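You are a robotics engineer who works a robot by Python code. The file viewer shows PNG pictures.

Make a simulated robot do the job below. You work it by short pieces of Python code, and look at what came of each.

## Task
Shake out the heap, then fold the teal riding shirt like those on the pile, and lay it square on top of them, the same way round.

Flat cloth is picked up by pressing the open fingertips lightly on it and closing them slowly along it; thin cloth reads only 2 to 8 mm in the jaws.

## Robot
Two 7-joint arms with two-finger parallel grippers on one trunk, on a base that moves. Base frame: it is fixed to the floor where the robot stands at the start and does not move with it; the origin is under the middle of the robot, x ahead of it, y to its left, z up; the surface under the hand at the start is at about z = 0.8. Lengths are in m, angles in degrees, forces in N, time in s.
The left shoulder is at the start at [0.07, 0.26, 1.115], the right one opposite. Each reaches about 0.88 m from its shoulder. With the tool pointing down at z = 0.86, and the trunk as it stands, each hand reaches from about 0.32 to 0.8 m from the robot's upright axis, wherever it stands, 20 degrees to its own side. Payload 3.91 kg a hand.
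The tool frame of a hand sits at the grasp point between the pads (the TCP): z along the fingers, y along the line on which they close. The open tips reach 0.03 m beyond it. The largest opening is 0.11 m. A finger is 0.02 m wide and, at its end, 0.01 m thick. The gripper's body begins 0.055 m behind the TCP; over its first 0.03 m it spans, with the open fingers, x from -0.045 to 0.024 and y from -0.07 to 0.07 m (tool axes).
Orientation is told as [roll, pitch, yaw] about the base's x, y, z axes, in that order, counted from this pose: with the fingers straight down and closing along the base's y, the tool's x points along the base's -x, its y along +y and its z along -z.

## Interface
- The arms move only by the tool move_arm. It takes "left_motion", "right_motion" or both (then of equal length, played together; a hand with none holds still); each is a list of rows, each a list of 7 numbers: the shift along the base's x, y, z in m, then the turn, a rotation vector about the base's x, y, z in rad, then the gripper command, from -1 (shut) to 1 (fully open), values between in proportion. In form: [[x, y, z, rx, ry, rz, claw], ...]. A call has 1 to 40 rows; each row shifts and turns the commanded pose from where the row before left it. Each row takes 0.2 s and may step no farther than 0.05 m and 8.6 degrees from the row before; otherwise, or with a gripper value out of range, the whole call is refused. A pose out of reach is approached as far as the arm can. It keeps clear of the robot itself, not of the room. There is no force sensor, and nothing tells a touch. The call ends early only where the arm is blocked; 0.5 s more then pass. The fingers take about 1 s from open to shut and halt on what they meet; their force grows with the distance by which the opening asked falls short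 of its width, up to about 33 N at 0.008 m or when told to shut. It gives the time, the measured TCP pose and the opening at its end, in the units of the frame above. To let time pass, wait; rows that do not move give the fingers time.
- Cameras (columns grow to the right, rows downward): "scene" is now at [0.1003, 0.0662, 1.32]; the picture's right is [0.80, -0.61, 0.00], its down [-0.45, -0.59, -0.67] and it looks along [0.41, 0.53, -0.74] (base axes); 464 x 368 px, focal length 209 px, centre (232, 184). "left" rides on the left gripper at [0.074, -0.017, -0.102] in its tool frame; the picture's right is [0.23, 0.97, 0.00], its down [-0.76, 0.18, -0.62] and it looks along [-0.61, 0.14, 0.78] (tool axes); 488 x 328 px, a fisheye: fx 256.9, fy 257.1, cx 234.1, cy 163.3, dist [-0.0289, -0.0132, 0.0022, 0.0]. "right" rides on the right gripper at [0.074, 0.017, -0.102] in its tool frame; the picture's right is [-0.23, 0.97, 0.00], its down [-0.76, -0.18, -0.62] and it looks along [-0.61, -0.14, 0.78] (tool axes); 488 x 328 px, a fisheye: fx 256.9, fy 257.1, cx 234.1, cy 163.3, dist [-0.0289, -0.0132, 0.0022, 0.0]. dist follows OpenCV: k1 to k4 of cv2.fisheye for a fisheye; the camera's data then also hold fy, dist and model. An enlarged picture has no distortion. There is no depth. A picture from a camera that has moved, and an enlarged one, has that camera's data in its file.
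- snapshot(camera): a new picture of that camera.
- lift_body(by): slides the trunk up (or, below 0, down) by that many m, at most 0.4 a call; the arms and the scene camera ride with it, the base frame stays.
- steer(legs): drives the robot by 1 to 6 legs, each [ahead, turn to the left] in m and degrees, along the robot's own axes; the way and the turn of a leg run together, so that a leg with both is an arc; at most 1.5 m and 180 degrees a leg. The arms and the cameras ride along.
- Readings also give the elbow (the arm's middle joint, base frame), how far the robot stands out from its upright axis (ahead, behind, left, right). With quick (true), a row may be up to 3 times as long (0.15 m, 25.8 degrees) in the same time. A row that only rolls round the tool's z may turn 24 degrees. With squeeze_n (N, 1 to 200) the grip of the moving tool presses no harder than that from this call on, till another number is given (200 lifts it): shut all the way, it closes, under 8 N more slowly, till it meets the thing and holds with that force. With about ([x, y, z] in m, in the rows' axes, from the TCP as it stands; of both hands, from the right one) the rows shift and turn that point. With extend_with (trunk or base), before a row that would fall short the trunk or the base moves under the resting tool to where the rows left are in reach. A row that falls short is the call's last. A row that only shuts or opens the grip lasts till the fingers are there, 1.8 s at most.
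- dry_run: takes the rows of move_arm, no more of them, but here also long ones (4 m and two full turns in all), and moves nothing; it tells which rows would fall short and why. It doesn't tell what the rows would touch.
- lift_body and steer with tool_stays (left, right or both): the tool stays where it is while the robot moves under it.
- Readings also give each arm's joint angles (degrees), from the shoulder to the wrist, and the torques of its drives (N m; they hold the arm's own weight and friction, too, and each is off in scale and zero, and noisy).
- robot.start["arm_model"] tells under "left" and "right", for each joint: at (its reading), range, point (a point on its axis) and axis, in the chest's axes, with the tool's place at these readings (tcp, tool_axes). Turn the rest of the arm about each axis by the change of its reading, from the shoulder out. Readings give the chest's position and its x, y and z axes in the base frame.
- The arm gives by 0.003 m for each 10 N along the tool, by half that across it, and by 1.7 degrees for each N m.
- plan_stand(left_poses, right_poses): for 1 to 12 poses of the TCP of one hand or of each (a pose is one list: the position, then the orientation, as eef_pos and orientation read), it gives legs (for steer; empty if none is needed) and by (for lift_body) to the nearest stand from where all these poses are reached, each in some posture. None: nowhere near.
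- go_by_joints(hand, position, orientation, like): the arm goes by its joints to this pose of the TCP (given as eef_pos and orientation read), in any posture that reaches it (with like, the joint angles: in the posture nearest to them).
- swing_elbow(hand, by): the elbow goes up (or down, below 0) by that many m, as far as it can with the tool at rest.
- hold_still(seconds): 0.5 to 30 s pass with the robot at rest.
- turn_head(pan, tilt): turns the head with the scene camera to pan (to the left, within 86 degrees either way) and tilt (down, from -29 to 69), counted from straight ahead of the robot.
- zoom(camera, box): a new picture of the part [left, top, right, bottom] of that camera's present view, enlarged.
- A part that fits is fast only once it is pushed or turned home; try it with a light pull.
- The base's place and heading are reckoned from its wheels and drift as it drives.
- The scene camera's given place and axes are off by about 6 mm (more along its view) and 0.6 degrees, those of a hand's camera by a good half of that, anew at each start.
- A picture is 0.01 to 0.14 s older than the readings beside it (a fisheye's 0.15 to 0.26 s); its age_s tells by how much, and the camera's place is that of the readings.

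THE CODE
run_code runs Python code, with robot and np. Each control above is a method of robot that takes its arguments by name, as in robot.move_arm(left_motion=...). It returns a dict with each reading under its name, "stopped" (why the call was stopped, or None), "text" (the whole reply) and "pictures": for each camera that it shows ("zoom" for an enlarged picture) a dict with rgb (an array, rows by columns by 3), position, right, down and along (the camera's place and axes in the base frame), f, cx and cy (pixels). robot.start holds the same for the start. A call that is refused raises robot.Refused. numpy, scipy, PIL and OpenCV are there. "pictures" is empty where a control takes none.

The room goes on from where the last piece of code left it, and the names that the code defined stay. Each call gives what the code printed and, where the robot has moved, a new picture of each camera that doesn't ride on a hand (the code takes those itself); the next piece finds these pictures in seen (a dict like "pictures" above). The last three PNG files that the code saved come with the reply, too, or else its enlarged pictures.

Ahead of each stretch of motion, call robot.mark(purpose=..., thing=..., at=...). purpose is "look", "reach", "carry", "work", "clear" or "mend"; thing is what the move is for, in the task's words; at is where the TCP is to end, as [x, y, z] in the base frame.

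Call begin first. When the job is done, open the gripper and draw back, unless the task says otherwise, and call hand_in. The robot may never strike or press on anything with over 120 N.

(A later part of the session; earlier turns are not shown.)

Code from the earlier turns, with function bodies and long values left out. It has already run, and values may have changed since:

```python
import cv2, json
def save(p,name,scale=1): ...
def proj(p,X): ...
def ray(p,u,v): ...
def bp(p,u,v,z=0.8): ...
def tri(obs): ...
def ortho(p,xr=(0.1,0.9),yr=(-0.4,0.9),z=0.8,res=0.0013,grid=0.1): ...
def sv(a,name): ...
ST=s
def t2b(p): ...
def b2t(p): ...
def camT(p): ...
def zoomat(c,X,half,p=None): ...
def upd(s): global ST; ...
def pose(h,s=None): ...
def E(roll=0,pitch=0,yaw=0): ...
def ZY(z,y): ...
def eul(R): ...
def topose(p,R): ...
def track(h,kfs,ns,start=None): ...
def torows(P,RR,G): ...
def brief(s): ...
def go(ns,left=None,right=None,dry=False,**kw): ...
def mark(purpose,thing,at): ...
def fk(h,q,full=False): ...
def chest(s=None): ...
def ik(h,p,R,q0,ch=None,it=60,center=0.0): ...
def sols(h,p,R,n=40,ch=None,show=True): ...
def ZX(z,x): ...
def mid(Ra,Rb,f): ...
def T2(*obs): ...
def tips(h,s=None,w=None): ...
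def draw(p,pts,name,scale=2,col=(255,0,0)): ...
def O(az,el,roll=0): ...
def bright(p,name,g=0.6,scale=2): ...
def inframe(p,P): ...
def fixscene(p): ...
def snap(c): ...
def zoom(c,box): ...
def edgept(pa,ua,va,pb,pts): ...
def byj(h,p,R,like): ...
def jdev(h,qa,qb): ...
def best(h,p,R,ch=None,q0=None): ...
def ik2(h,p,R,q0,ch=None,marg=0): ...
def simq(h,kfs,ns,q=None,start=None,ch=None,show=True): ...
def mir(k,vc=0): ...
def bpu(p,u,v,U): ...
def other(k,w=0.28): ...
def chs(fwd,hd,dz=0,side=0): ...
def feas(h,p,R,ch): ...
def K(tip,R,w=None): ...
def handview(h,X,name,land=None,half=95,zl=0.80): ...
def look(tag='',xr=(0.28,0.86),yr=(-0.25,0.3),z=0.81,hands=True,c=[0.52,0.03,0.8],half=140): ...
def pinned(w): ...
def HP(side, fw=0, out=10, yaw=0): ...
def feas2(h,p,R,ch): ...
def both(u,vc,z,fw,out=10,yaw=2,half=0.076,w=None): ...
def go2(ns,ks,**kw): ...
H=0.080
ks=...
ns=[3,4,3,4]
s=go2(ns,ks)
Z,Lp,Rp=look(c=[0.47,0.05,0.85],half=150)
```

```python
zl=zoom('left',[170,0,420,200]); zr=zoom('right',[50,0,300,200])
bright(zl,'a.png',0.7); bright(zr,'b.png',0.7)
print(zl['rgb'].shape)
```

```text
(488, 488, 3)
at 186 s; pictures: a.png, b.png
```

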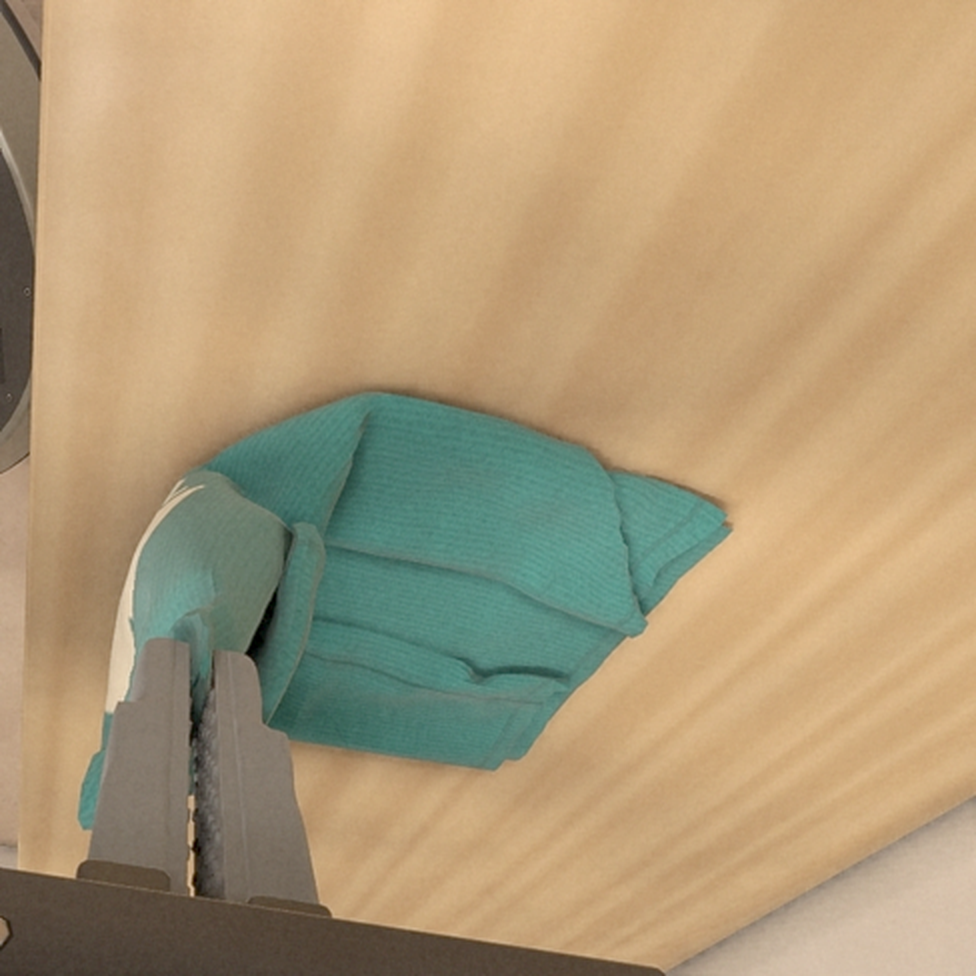

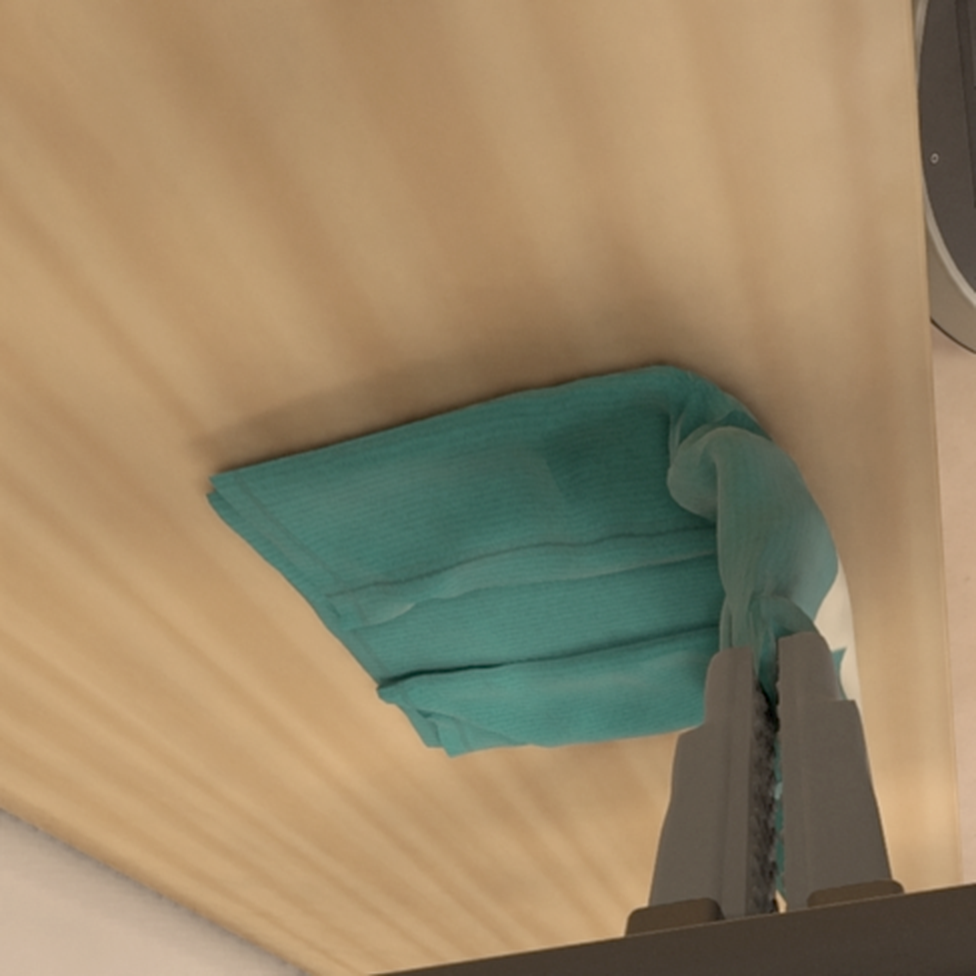

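```python
print('camL',zl['position'],'camR',zr['position'])
for nm,(x,y) in dict(kink=(375,393),mid=(290,420),end=(205,468),chest1=(165,500),chest2=(125,590),inner=(325,540),hem=(725,515),sl=(605,465)).items():
    print(nm,[np.round(bp(zl,x/2,y/2,z),3).tolist() for z in (0.81,0.85,0.89,0.93)])
print()
for nm,(x,y) in dict(kink=(670,365),mid=(730,395),end=(780,445),chest1=(835,550),hem=(210,480),m=(450,425)).items():
    print(nm,[np.round(bp(zr,x/2,y/2,z),3).tolist() for z in (0.81,0.85,0.89,0.93)])
print()
for nm,(x,y) in dict(l0=(305,388),l1=(345,450),l2=(385,497),b=(460,514),r2=(550,490),r1=(568,450)).items():
    print(nm,[np.round(bp(Z,x/2,y/2,z),3).tolist() for z in (0.81,0.85,0.89,0.93,0.97)])
```

```text
camL [0.34082239 0.2330547  1.1001    ] camR [ 0.34091514 -0.12052413  1.1009    ]
kink [[0.436, 0.151, 0.81], [0.423, 0.162, 0.85], [0.41, 0.173, 0.89], [0.396, 0.185, 0.93]]
mid [[0.406, 0.133, 0.81], [0.397, 0.147, 0.85], [0.388, 0.16, 0.89], [0.379, 0.174, 0.93]]
end [[0.376, 0.105, 0.81], [0.371, 0.123, 0.85], [0.366, 0.141, 0.89], [0.361, 0.158, 0.93]]
chest1 [[0.361, 0.087, 0.81], [0.358, 0.107, 0.85], [0.356, 0.127, 0.89], [0.353, 0.147, 0.93]]
chest2 [[0.35, 0.035, 0.81], [0.349, 0.063, 0.85], [0.348, 0.09, 0.89], [0.346, 0.117, 0.93]]
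inner [[0.44, 0.085, 0.81], [0.426, 0.105, 0.85], [0.413, 0.126, 0.89], [0.399, 0.146, 0.93]]
hem [[0.618, 0.139, 0.81], [0.58, 0.152, 0.85], [0.542, 0.165, 0.89], [0.504, 0.178, 0.93]]
sl [[0.547, 0.147, 0.81], [0.519, 0.158, 0.85], [0.49, 0.17, 0.89], [0.462, 0.182, 0.93]]

kink [[0.402, -0.04, 0.81], [0.394, -0.051, 0.85], [0.385, -0.062, 0.89], [0.377, -0.073, 0.93]]
mid [[0.382, -0.024, 0.81], [0.376, -0.037, 0.85], [0.371, -0.05, 0.89], [0.365, -0.064, 0.93]]
end [[0.366, 0.0, 0.81], [0.363, -0.016, 0.85], [0.359, -0.033, 0.89], [0.356, -0.05, 0.93]]
chest1 [[0.351, 0.055, 0.81], [0.35, 0.031, 0.85], [0.348, 0.007, 0.89], [0.347, -0.018, 0.93]]
hem [[0.619, -0.042, 0.81], [0.581, -0.053, 0.85], [0.543, -0.064, 0.89], [0.504, -0.075, 0.93]]
m [[0.5, -0.039, 0.81], [0.478, -0.05, 0.85], [0.456, -0.061, 0.89], [0.434, -0.073, 0.93]]

l0 [[0.459, 0.199, 0.81], [0.435, 0.183, 0.85], [0.41, 0.168, 0.89], [0.385, 0.152, 0.93], [0.36, 0.137, 0.97]]
l1 [[0.403, 0.145, 0.81], [0.383, 0.134, 0.85], [0.363, 0.122, 0.89], [0.342, 0.111, 0.93], [0.322, 0.1, 0.97]]
l2 [[0.368, 0.102, 0.81], [0.35, 0.094, 0.85], [0.332, 0.086, 0.89], [0.315, 0.078, 0.93], [0.297, 0.07, 0.97]]
b [[0.362, 0.039, 0.81], [0.344, 0.036, 0.85], [0.327, 0.033, 0.89], [0.31, 0.03, 0.93], [0.293, 0.027, 0.97]]
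r2 [[0.39, -0.031, 0.81], [0.371, -0.029, 0.85], [0.351, -0.026, 0.89], [0.332, -0.024, 0.93], [0.313, -0.022, 0.97]]
r1 [[0.427, -0.045, 0.81], [0.405, -0.042, 0.85], [0.383, -0.038, 0.89], [0.361, -0.035, 0.93], [0.338, -0.031, 0.97]]
at 186 s; pictures: none, as the robot has not moved
```

```python
for (u,z,fw) in ((0.28,0.98,-5),(0.28,0.98,-15),(0.26,0.96,-20),(0.245,0.945,-25)):
    print(u,z,fw, np.hypot(u-0.41,z-0.81))
    s=go2([3,3],[both((u+0.365)/2,0.055,0.997,(fw+3)/2,yaw=0,half=0.083),both(u,0.055,z,fw,yaw=0,half=0.085)],dry=True)
```

```text
0.28 0.98 -5 0.2140093455903269
left rows 6 max step 0.017 max turn 1.3
right rows 6 max step 0.017 max turn 1.3
every row is in reach
0.28 0.98 -15 0.2140093455903269
left rows 6 max step 0.017 max turn 3.0
right rows 6 max step 0.017 max turn 3.0
every row is in reach
0.26 0.96 -20 0.21213203435596417
left rows 6 max step 0.025 max turn 3.8
right rows 6 max step 0.025 max turn 3.8
every row is in reach
0.245 0.945 -25 0.21319005605327834
left rows 6 max step 0.032 max turn 4.7
right rows 6 max step 0.032 max turn 4.7
every row is in reach
at 186 s; pictures: scene
```

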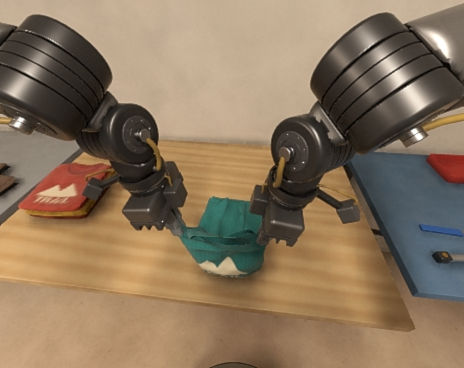

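```python
mark('mend','teal riding shirt: draw the kinked edge straight',[0.262,0.055,1.0])
s=go2([3,4],[both(0.335,0.055,1.015,-2,yaw=0,half=0.083),both(0.262,0.055,0.972,-10,yaw=0,half=0.085)])
Z,Lp,Rp=look(c=[0.42,0.05,0.85],half=150,hands=False)
zl=zoom('left',[170,0,470,260]); zr=zoom('right',[0,0,300,260])
sv(np.hstack([cv2.resize((255*(x['rgb']/255.)**0.7).astype(np.uint8),None,fx=1.5,fy=1.5,interpolation=cv2.INTER_CUBIC) for x in (zl,zr)]),'c.png')
```

```text
t=188.7 stopped=None
 left p=[0.2682 0.1445 1.0013] e=[-10.5  -9.3 -88.3] w=0.0039 q=[ 157    7 -147  144   -6   26  112] elb=[0.21 0.3  1.45]
 right p=[ 0.2669 -0.0355  1.001 ] e=[ 9.9 -9.8 88.4] w=0.0039 q=[122  14 -88 143 -54  23 148] elb=[ 0.43 -0.29  1.31]
 chest [ 0.002 -0.018  1.115] base [0.0101, -0.0159, 24.4]
at 189 s; pictures: scene, a.png, b.png, c.png
```

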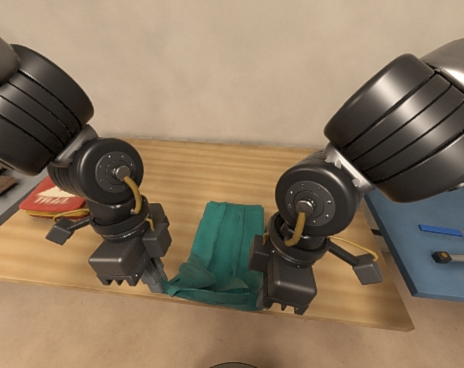

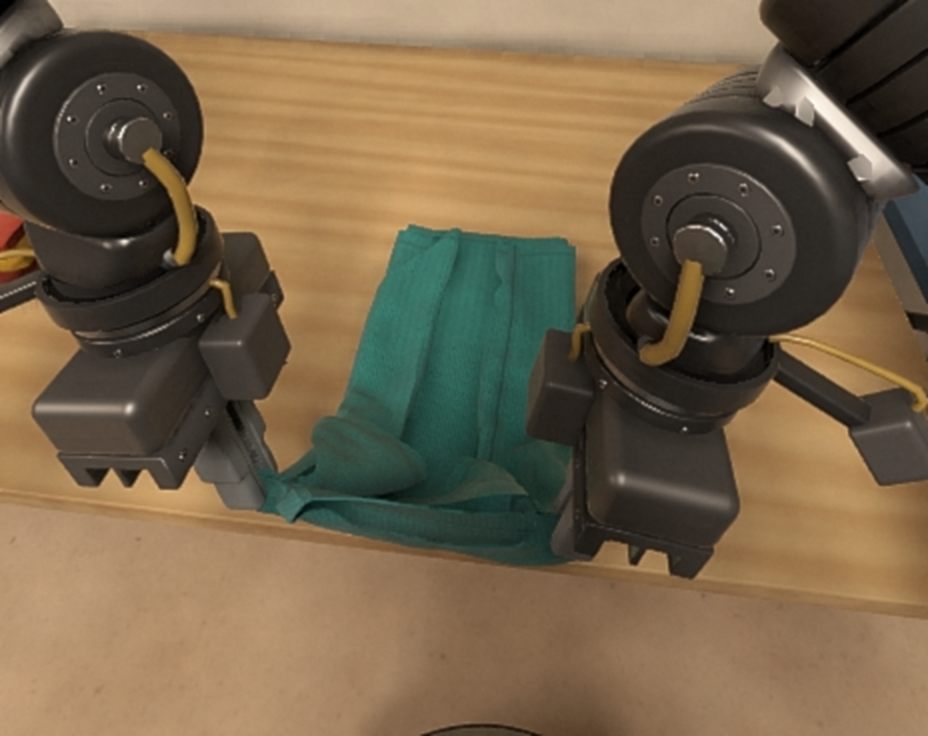

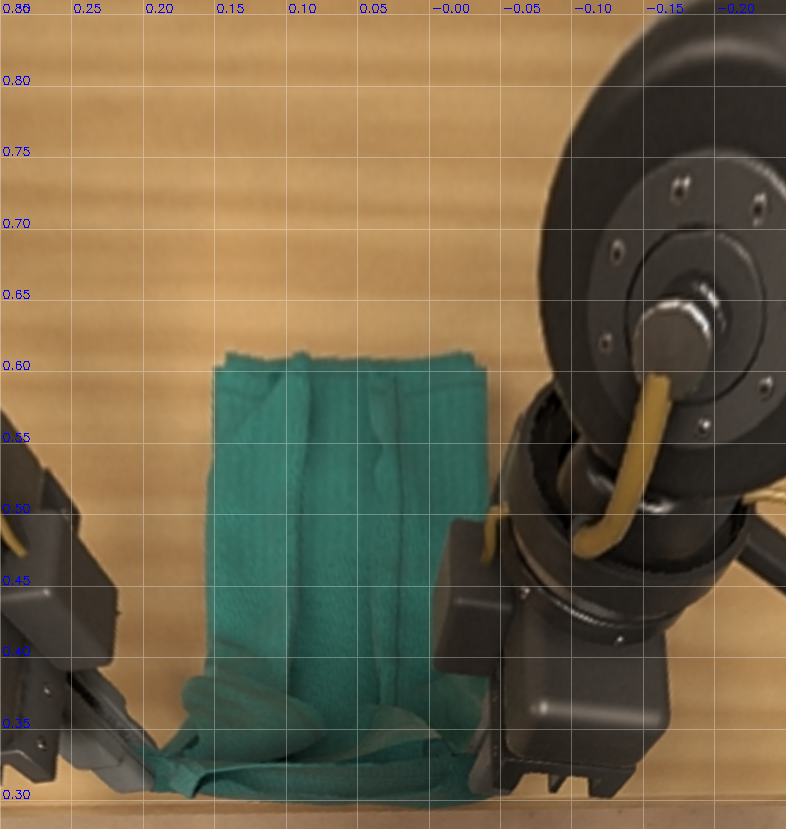

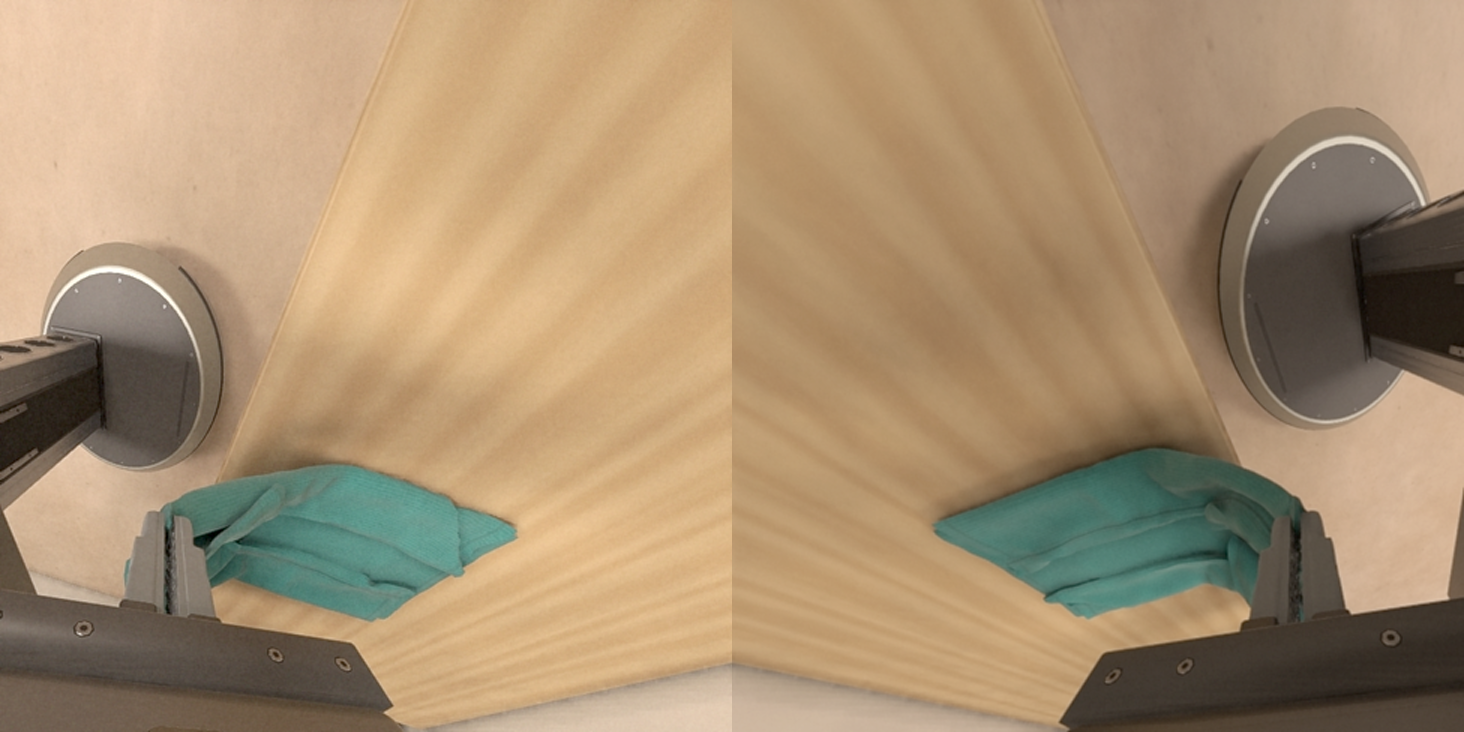

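```python
zl=zoomat('left',[0.40,0.1,0.86],85); zr=zoomat('right',[0.40,0.0,0.86],85)
bright(zl,'a.png',0.7); bright(zr,'b.png',0.7)
z3=zoomat('scene',[0.33,0.055,0.88],55); bright(z3,'c.png',0.7)
```

```text
at 189 s; pictures: a.png, b.png, c.png
```

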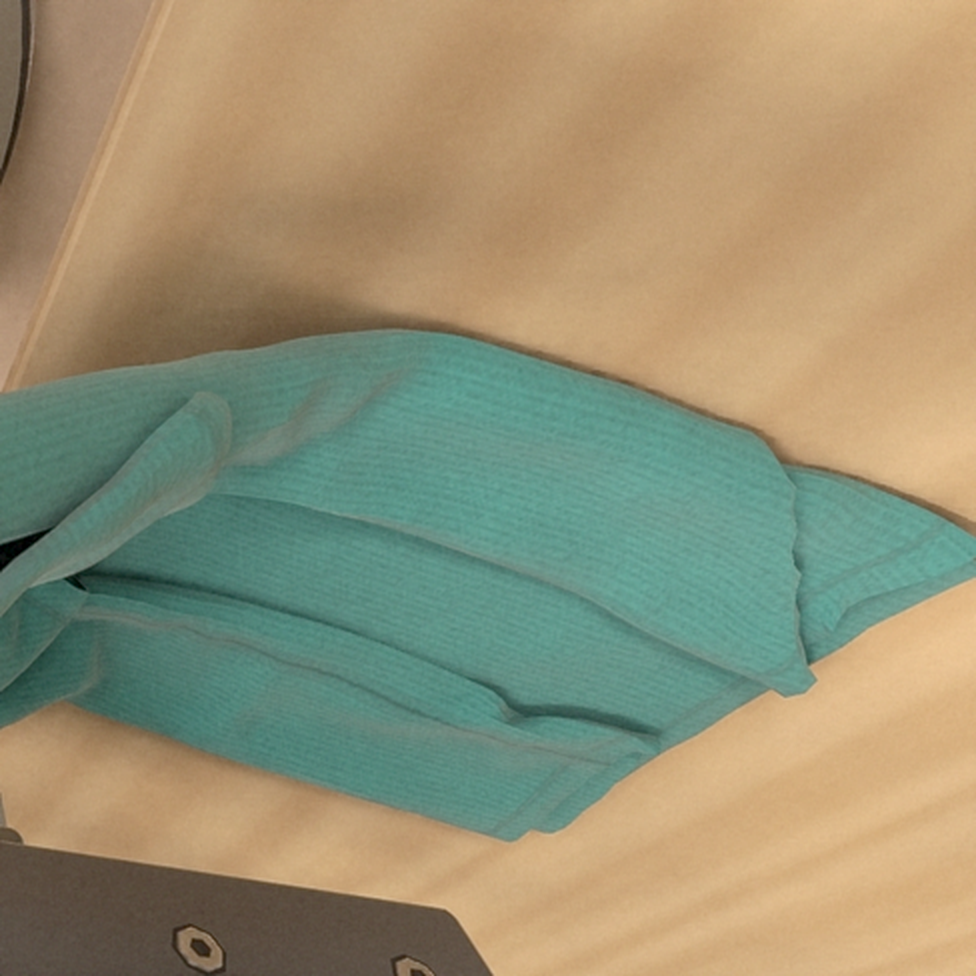

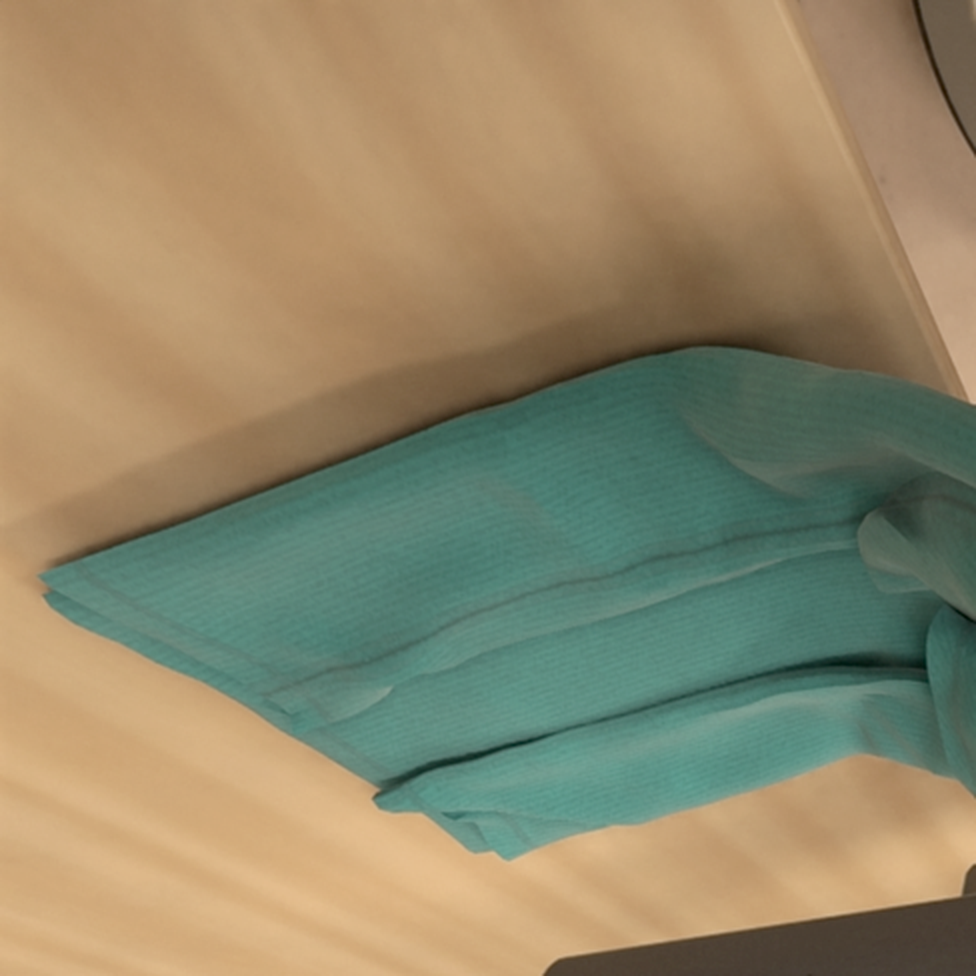

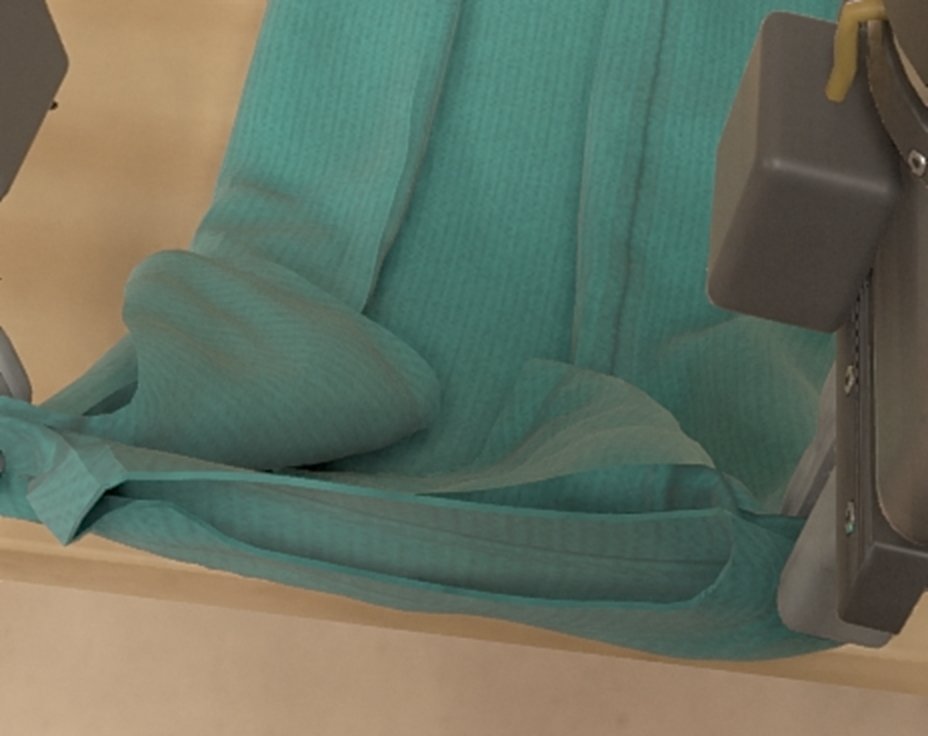

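```python
def arc(th,r,fw,half=0.085,c=(0.395,0.81),vc=0.056):
    return both(c[0]-r*np.cos(np.radians(th)),vc,c[1]+r*np.sin(np.radians(th)),fw,yaw=0,half=half)
ks=[arc(65,0.213,-10),arc(80,0.216,-10),arc(95,0.217,-10),arc(110,0.215,-10),arc(122,0.211,-10)]
s=go2([2,2,2,2,2],ks,dry=True)
if 'every row' in s['text']:
    mark('work','fold the teal riding shirt in half',[0.587,0.056,0.853])
    s=go2([2,2,2,2,2],ks)
    Z,Lp,Rp=look(c=[0.45,0.05,0.85],half=130,hands=False)
    zl=zoomat('left',[0.44,0.1,0.86],100); zr=zoomat('right',[0.44,0.0,0.86],100)
    sv(np.hstack([cv2.resize((255*(x['rgb']/255.)**0.7).astype(np.uint8),None,fx=1.5,fy=1.5,interpolation=cv2.INTER_CUBIC) for x in (zl,zr)]),'c.png')
```

```text
left rows 10 max step 0.030 max turn 0.3
right rows 10 max step 0.031 max turn 0.1
every row is in reach
t=191.2 stopped=None
 left p=[0.511  0.1465 1.0175] e=[ -9.6 -10.1 -88.4] w=0.0039 q=[ 129   11 -128   92  -49   49   78] elb=[0.34 0.33 1.34]
 right p=[ 0.5119 -0.0335  1.0177] e=[ 10.2 -10.   88.4] w=0.0039 q=[ 121   15 -109   95  -66   39   92] elb=[ 0.43 -0.3   1.3 ]
 chest [ 0.002 -0.017  1.115] base [0.0101, -0.0159, 24.4]
at 192 s; pictures: scene, a.png, b.png, c.png
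```

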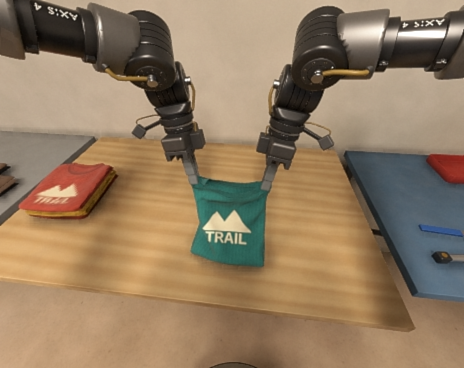

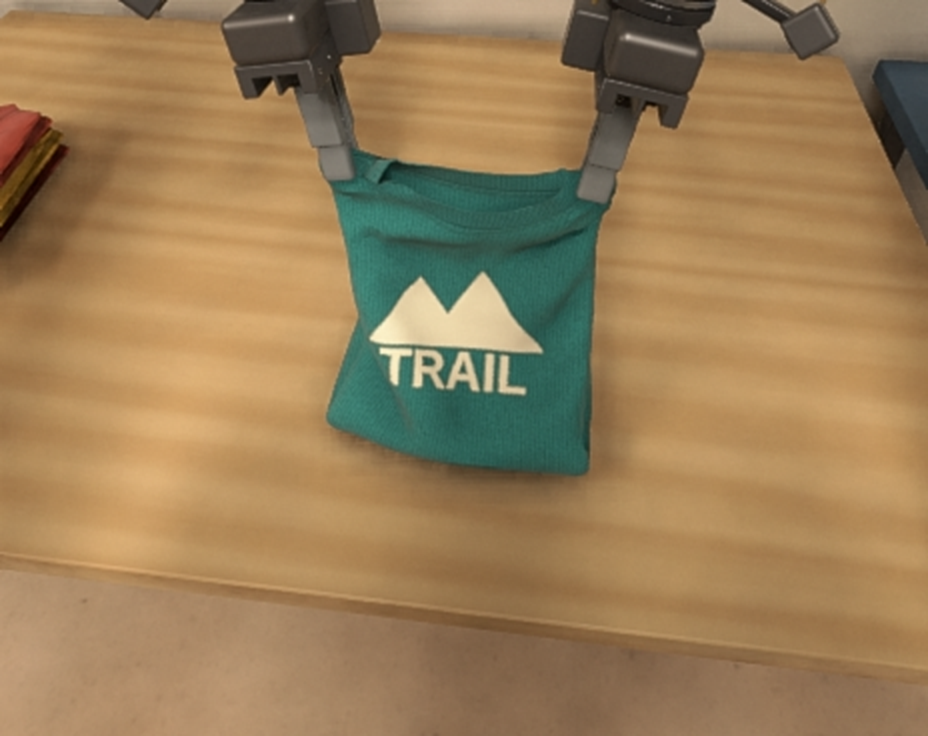

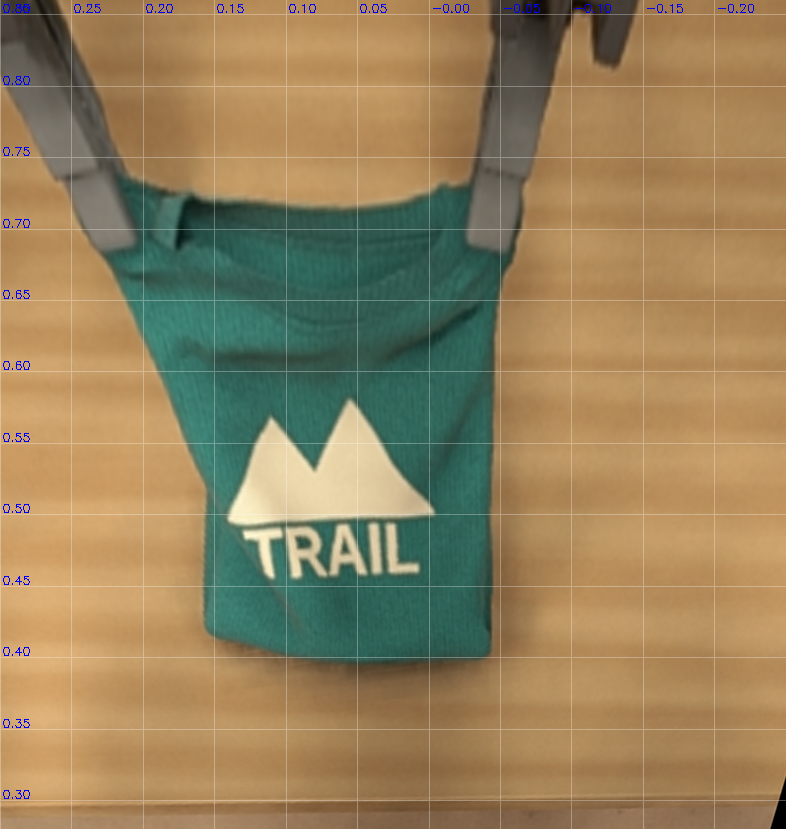

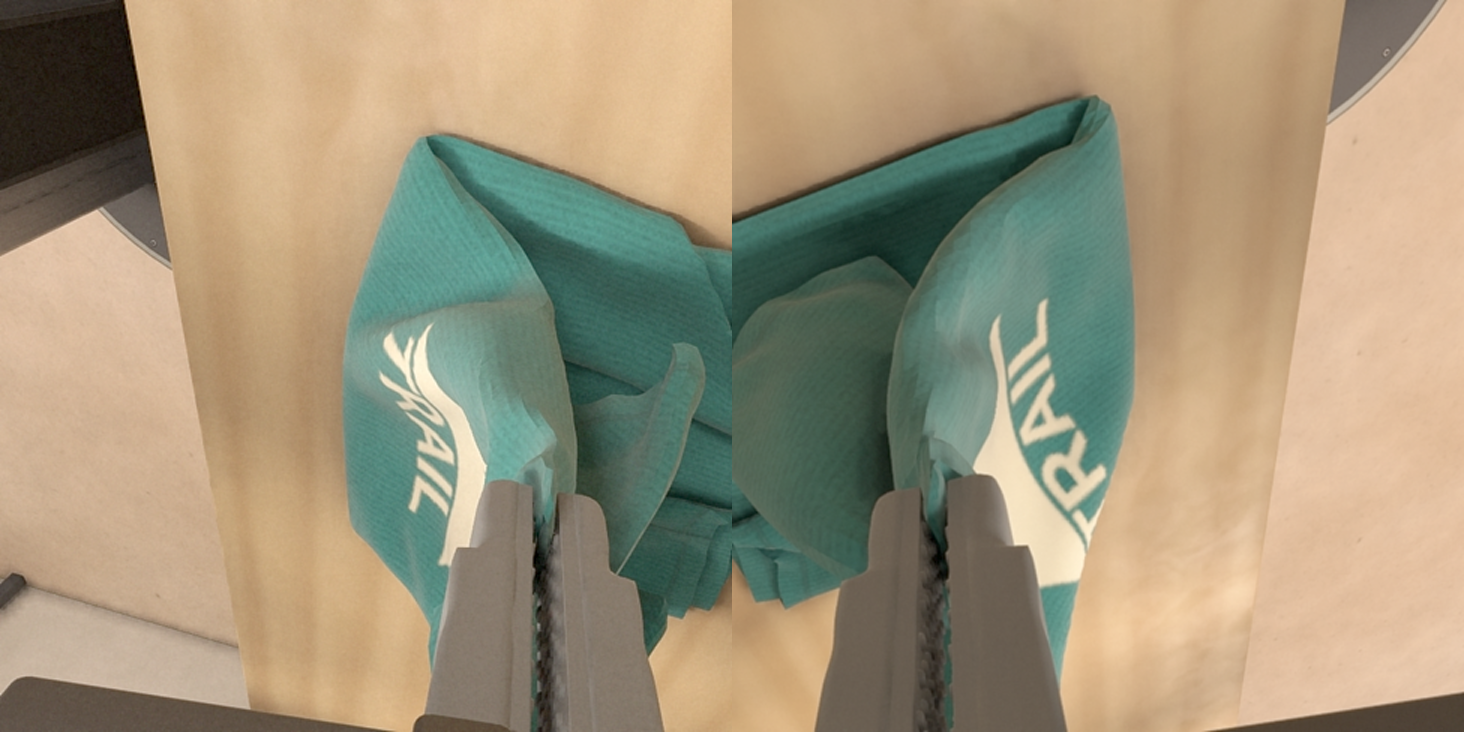

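```python
ks=[both(0.548,0.057,0.940,-11,yaw=-1,half=0.085),both(0.574,0.058,0.888,-13,yaw=-2,half=0.084),both(0.590,0.058,0.852,-14,yaw=-3,half=0.083),both(0.600,0.058,0.830,-15,yaw=-3,half=0.081)]
s=go2([2,2,2,2],ks,dry=True)
if 'every row' in s['text']:
    s=go2([2,2,2,2],ks)
    Z,Lp,Rp=look(c=[0.51,0.05,0.82],half=90,hands=False,z=0.82)
    zl=zoomat('left',[0.53,0.13,0.82],130); zr=zoomat('right',[0.53,-0.02,0.82],130)
    sv(np.hstack([cv2.resize((255*(x['rgb']/255.)**0.7).astype(np.uint8),None,fx=1.5,fy=1.5,interpolation=cv2.INTER_CUBIC) for x in (zl,zr)]),'c.png')
```

```text
left rows 8 max step 0.037 max turn 1.1
right rows 8 max step 0.036 max turn 1.1
every row is in reach
t=196.6 stopped=None
 left p=[0.6116 0.1436 0.859 ] e=[-15.2 -10.1 -90.4] w=0.0039 q=[ 103   -6 -143   48  -53   62   55] elb=[0.42 0.23 1.18]
 right p=[ 0.6034 -0.0284  0.8589] e=[15.1 -9.5 84.4] w=0.0039 q=[ 103    5 -123   65  -60   42   76] elb=[ 0.47 -0.23  1.18]
 chest [ 0.002 -0.017  1.115] base [0.0101, -0.0159, 24.4]
at 197 s; pictures: scene, a.png, b.png, c.png
```

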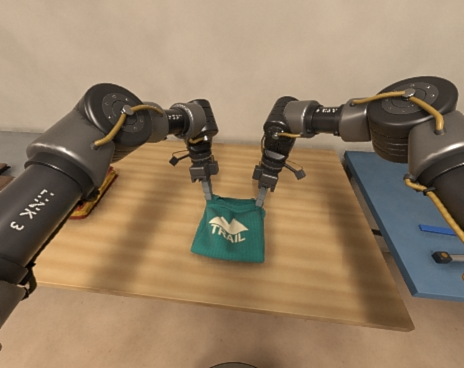

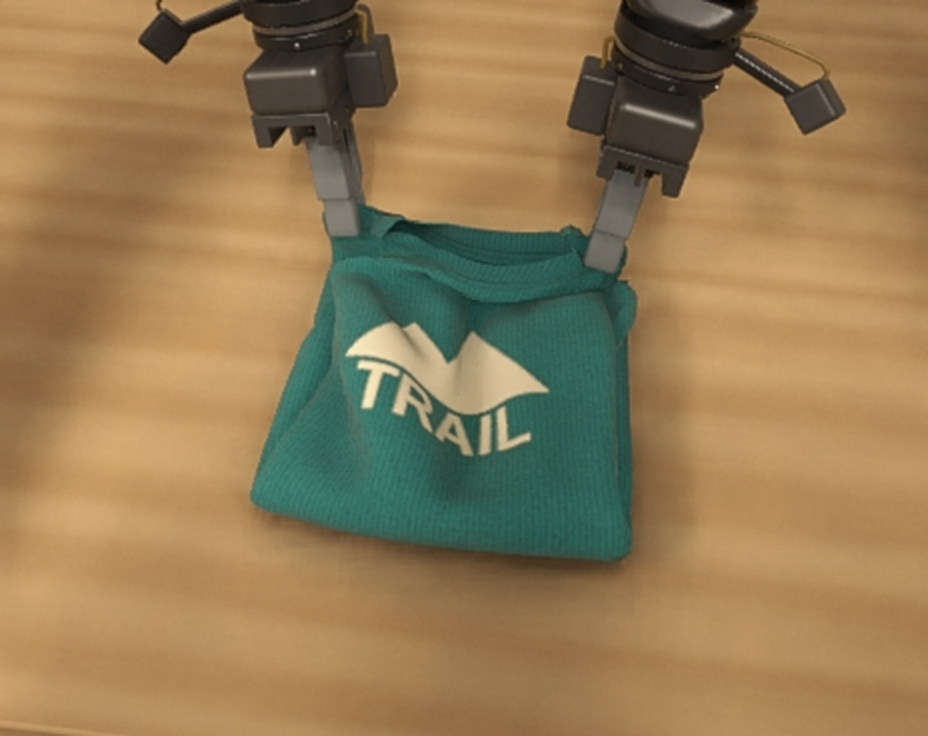

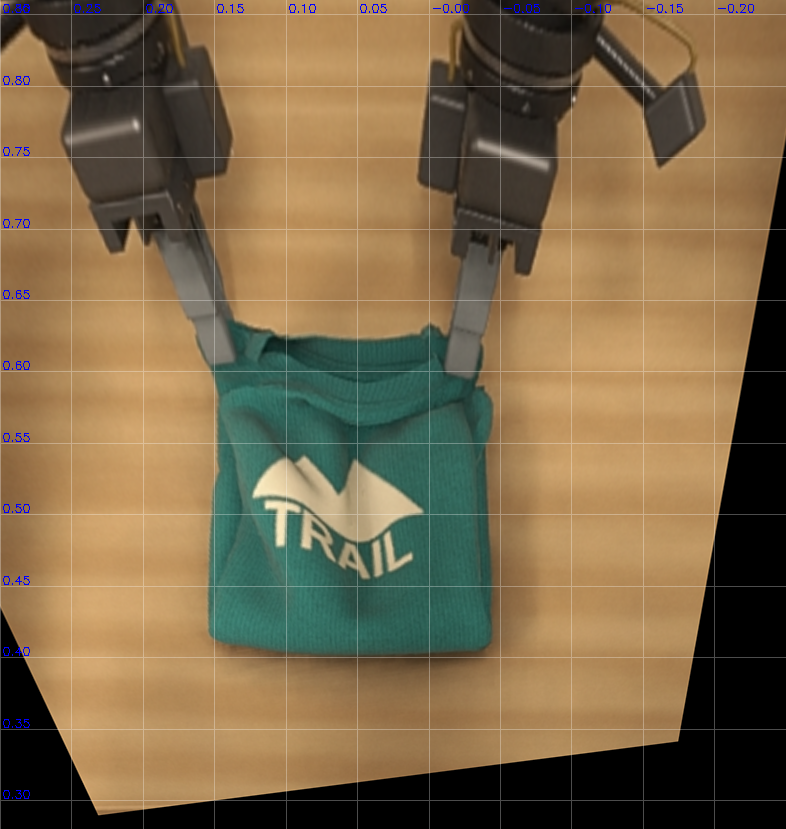

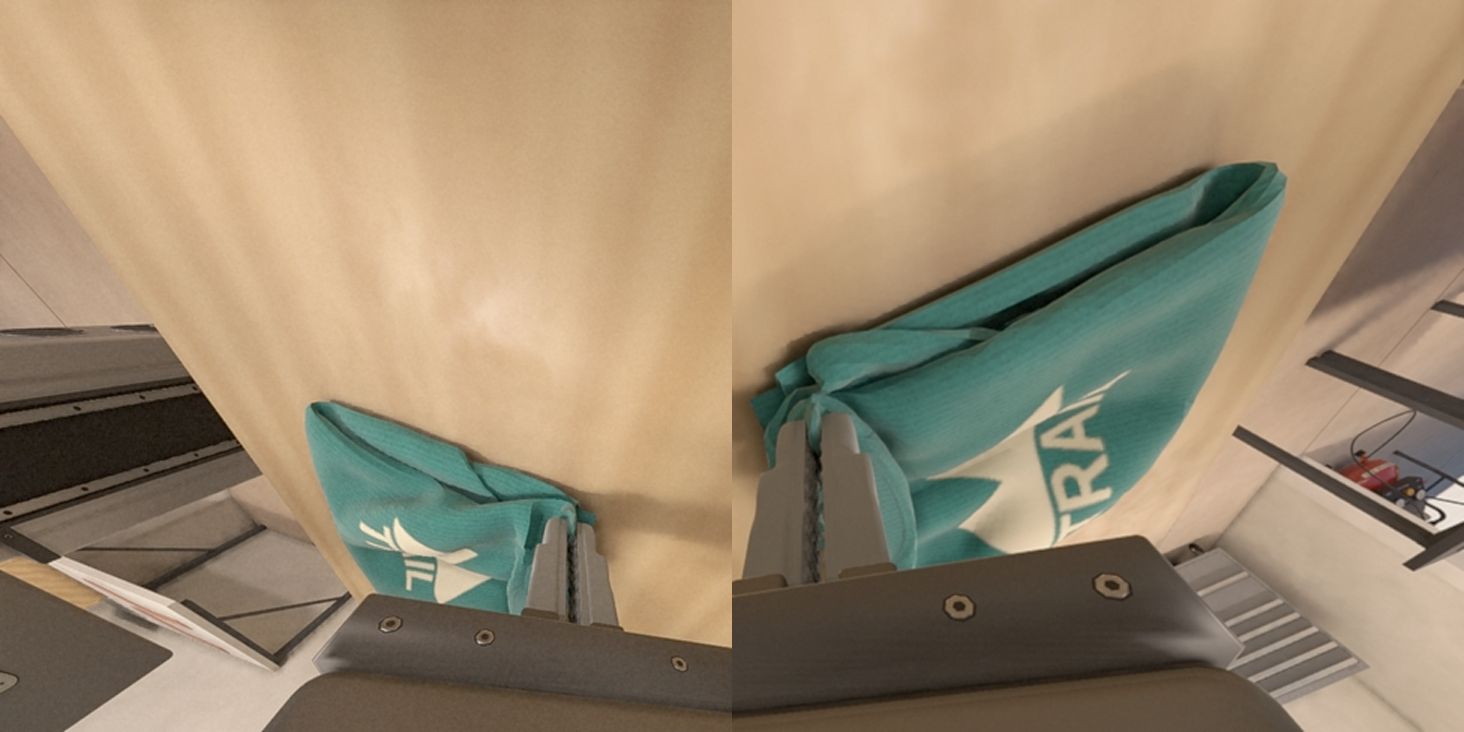

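```python
zl=zoom('left',[30,90,270,300]); zr=zoom('right',[220,90,460,300])
bright(zl,'a.png',0.7); bright(zr,'b.png',0.7)
z3=zoomat('scene',[0.51,0.055,0.83],52); bright(z3,'c.png',0.7)
```

```text
at 197 s; pictures: a.png, b.png, c.png
```

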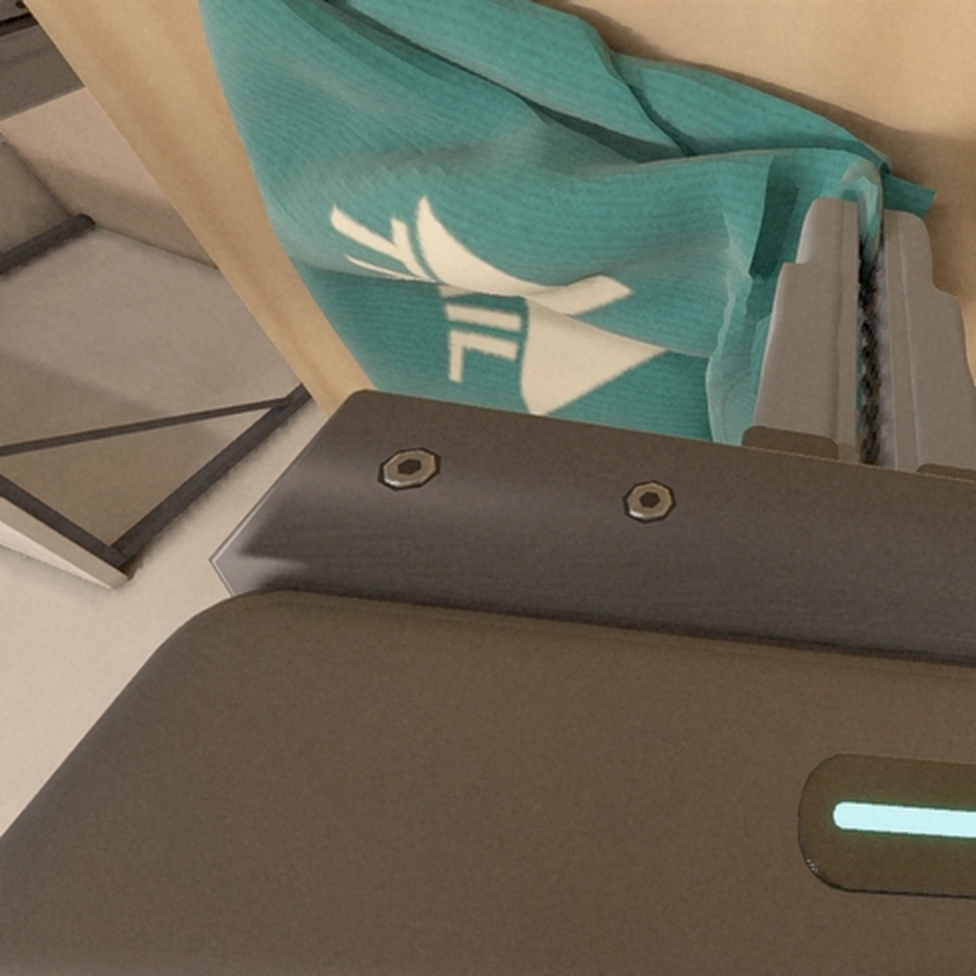

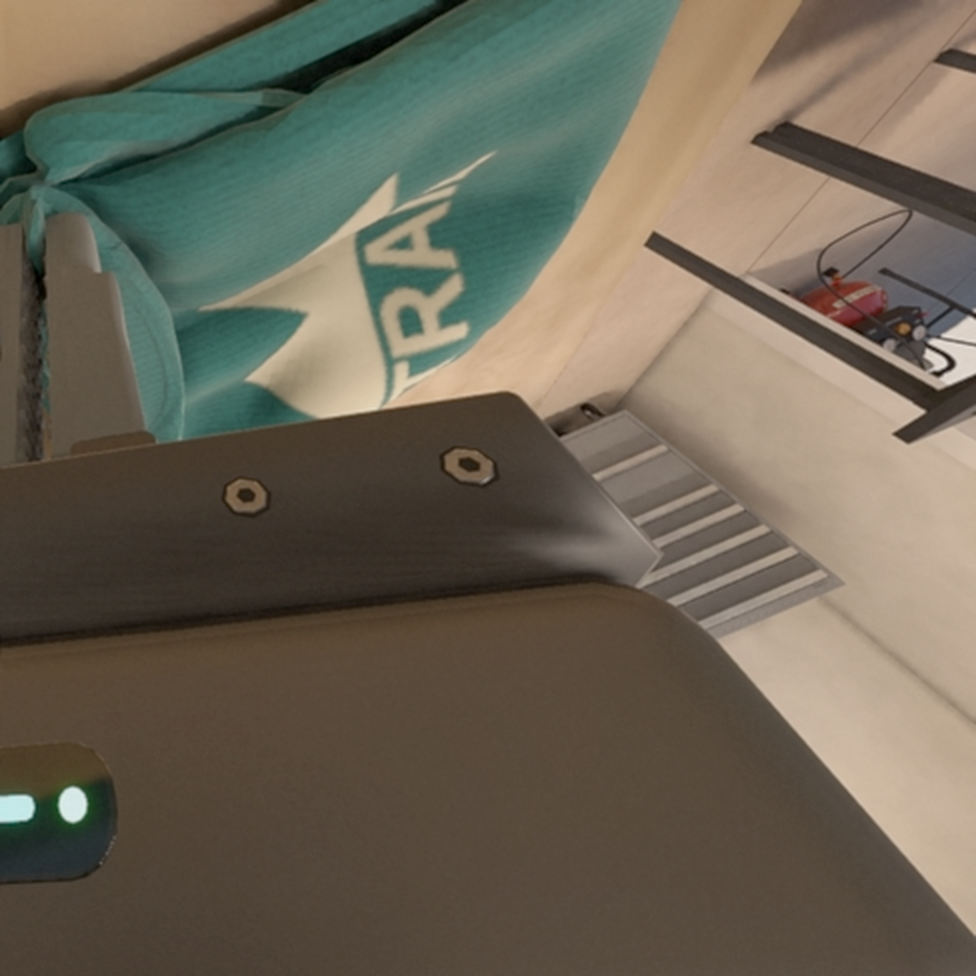

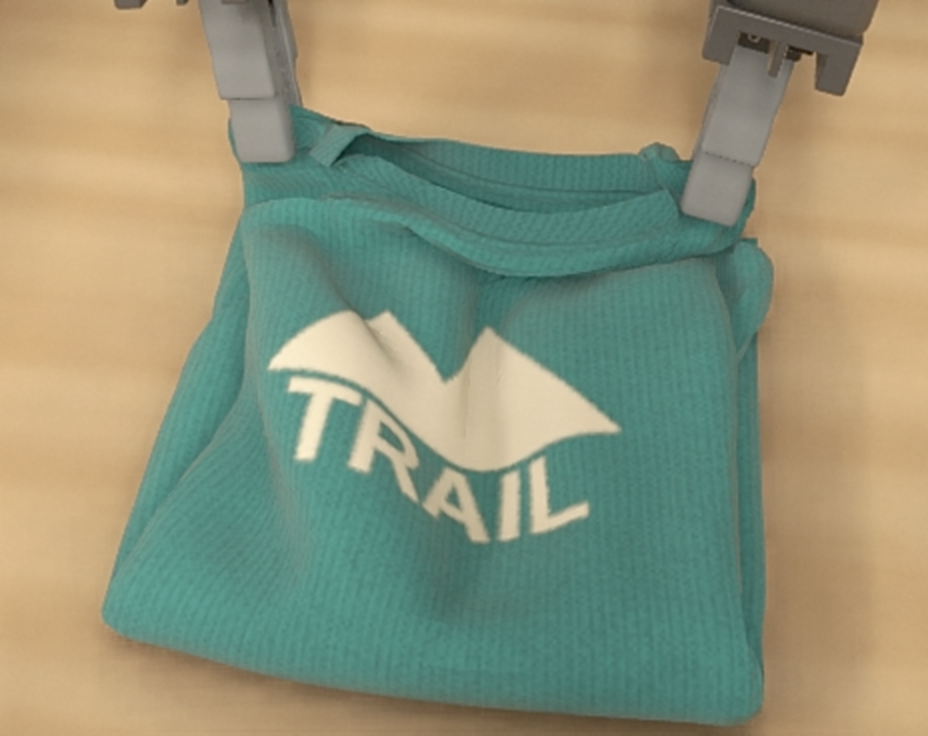

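```python
print('left peak'); T2((z3,387,311),(zl,632,292),(zr,245,378))
print('right peak'); T2((z3,488,328),(zl,668,350),(zr,198,311))
print('valley'); T2((z3,447,381),(zr,310,313))
print('mount left'); T2((z3,268,369),(zl,424,196))
print('mount right'); T2((z3,621,432),(zr,397,174))
print('T foot'); T2((z3,296,459),(zl,335,207))
print('L end'); T2((z3,587,516),(zr,496,152))
print('L corner'); T2((z3,535,533),(zl,451,334))
print('A foot'); T2((z3,488,541),(zr,452,222))
```

```text
left peak
[0.5369 0.0855 0.8251] [array([ 0.8, -0.1]), array([-1.8, -0.6]), array([-1.3,  0.3])]
right peak
[0.5442 0.0512 0.8135] [array([ 1.4, -1.6]), array([ 3.5, -1.7]), array([ 4. , -0.2])]
valley
[0.51   0.0614 0.8255] [array([ 0.1, -0.1]), array([-0., -0.])]
mount left
[0.4949 0.1165 0.8432] [array([ 0.8, -0.5]), array([-0.6, -1. ])]
mount right
[0.4921 0.0033 0.8328] [array([-0.5, -0.7]), array([ 0.3, -1. ])]
T foot
[0.4626 0.1006 0.8433] [array([ 1.2, -0.7]), array([-0.9, -1.4])]
L end
[0.4596 0.0112 0.8334] [array([-0.2, -0.4]), array([ 0.1, -0.5])]
L corner
[0.4585 0.026  0.8236] [array([ 1.1, -0.9]), array([-0.5, -1. ])]
A foot
[0.4557 0.0432 0.8236] [array([-3.5, -4.1]), array([ 1.7, -4.7])]
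at 197 s; pictures: none, as the robot has not moved
```

```python
for (u,fw,out) in ((0.605,-12,10),(0.612,-12,10),(0.612,-12,5),(0.612,-10,15),(0.62,-8,10),(0.605,-18,10)):
    print(u,fw,out)
    s=go2([3,3],[both(u,0.058,0.86,fw,out=out,yaw=0,half=0.078,w=0.057),both(u,0.058,0.808,fw,out=out,yaw=0,half=0.078,w=0.057)],dry=True)
```

```text
0.605 -12 10
left rows 6 max step 0.024 max turn 1.4
right rows 6 max step 0.024 max turn 1.4
every row is in reach
0.612 -12 10
left rows 6 max step 0.024 max turn 1.4
right rows 6 max step 0.024 max turn 1.4
every row is in reach
0.612 -12 5
left rows 6 max step 0.024 max turn 2.1
right rows 6 max step 0.024 max turn 2.3
every row is in reach
0.612 -10 15
left rows 6 max step 0.024 max turn 2.6
right rows 6 max step 0.024 max turn 2.4
every row is in reach
0.62 -8 10
left rows 6 max step 0.024 max turn 2.5
right rows 6 max step 0.024 max turn 2.5
every row is in reach
0.605 -18 10
left rows 6 max step 0.024 max turn 1.4
right rows 6 max step 0.024 max turn 1.4
every row is in reach
at 197 s; pictures: scene
```

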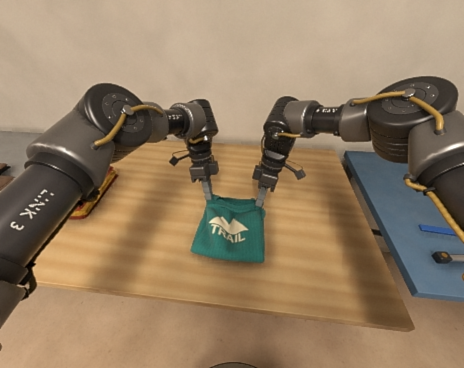

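```python
mark('clear','teal riding shirt: let go of the collar corners',[0.612,0.058,0.895])
ks=[both(0.611,0.058,0.826,-14,yaw=-3,half=0.081,w=0.028),both(0.613,0.058,0.838,-13,yaw=-2,half=0.081,w=0.042),both(0.608,0.058,0.868,-12,yaw=0,half=0.080,w=0.057)]
s=go2([3,2,2],ks,dry=True)
if 'every row' in s['text']:
    s=go2([3,2,2],ks)
    Z,Lp,Rp=look(c=[0.51,0.05,0.82],half=60,hands=False,z=0.82,xr=(0.35,0.7),yr=(-0.12,0.22))
    zl=zoom('left',[90,20,370,280]); zr=zoom('right',[100,20,380,280])
    sv(np.hstack([cv2.resize((255*(x['rgb']/255.)**0.7).astype(np.uint8),None,fx=1.5,fy=1.5,interpolation=cv2.INTER_CUBIC) for x in (zl,zr)]),'c.png')
```

```text
left rows 7 max step 0.017 max turn 1.1
right rows 7 max step 0.016 max turn 1.1
every row is in reach
t=198.4 stopped=None
 left p=[0.6141 0.143  0.8964] e=[-12.3  -9.4 -87.8] w=0.0570 q=[ 108   -4 -137   53  -57   57   57] elb=[0.41 0.25 1.21]
 right p=[ 0.6137 -0.0276  0.8964] e=[12.5 -9.8 87.8] w=0.0570 q=[ 107    4 -123   64  -62   44   72] elb=[ 0.47 -0.23  1.21]
 chest [ 0.003 -0.017  1.115] base [0.0101, -0.0159, 24.4]
at 198 s; pictures: scene, a.png, b.png, c.png
```

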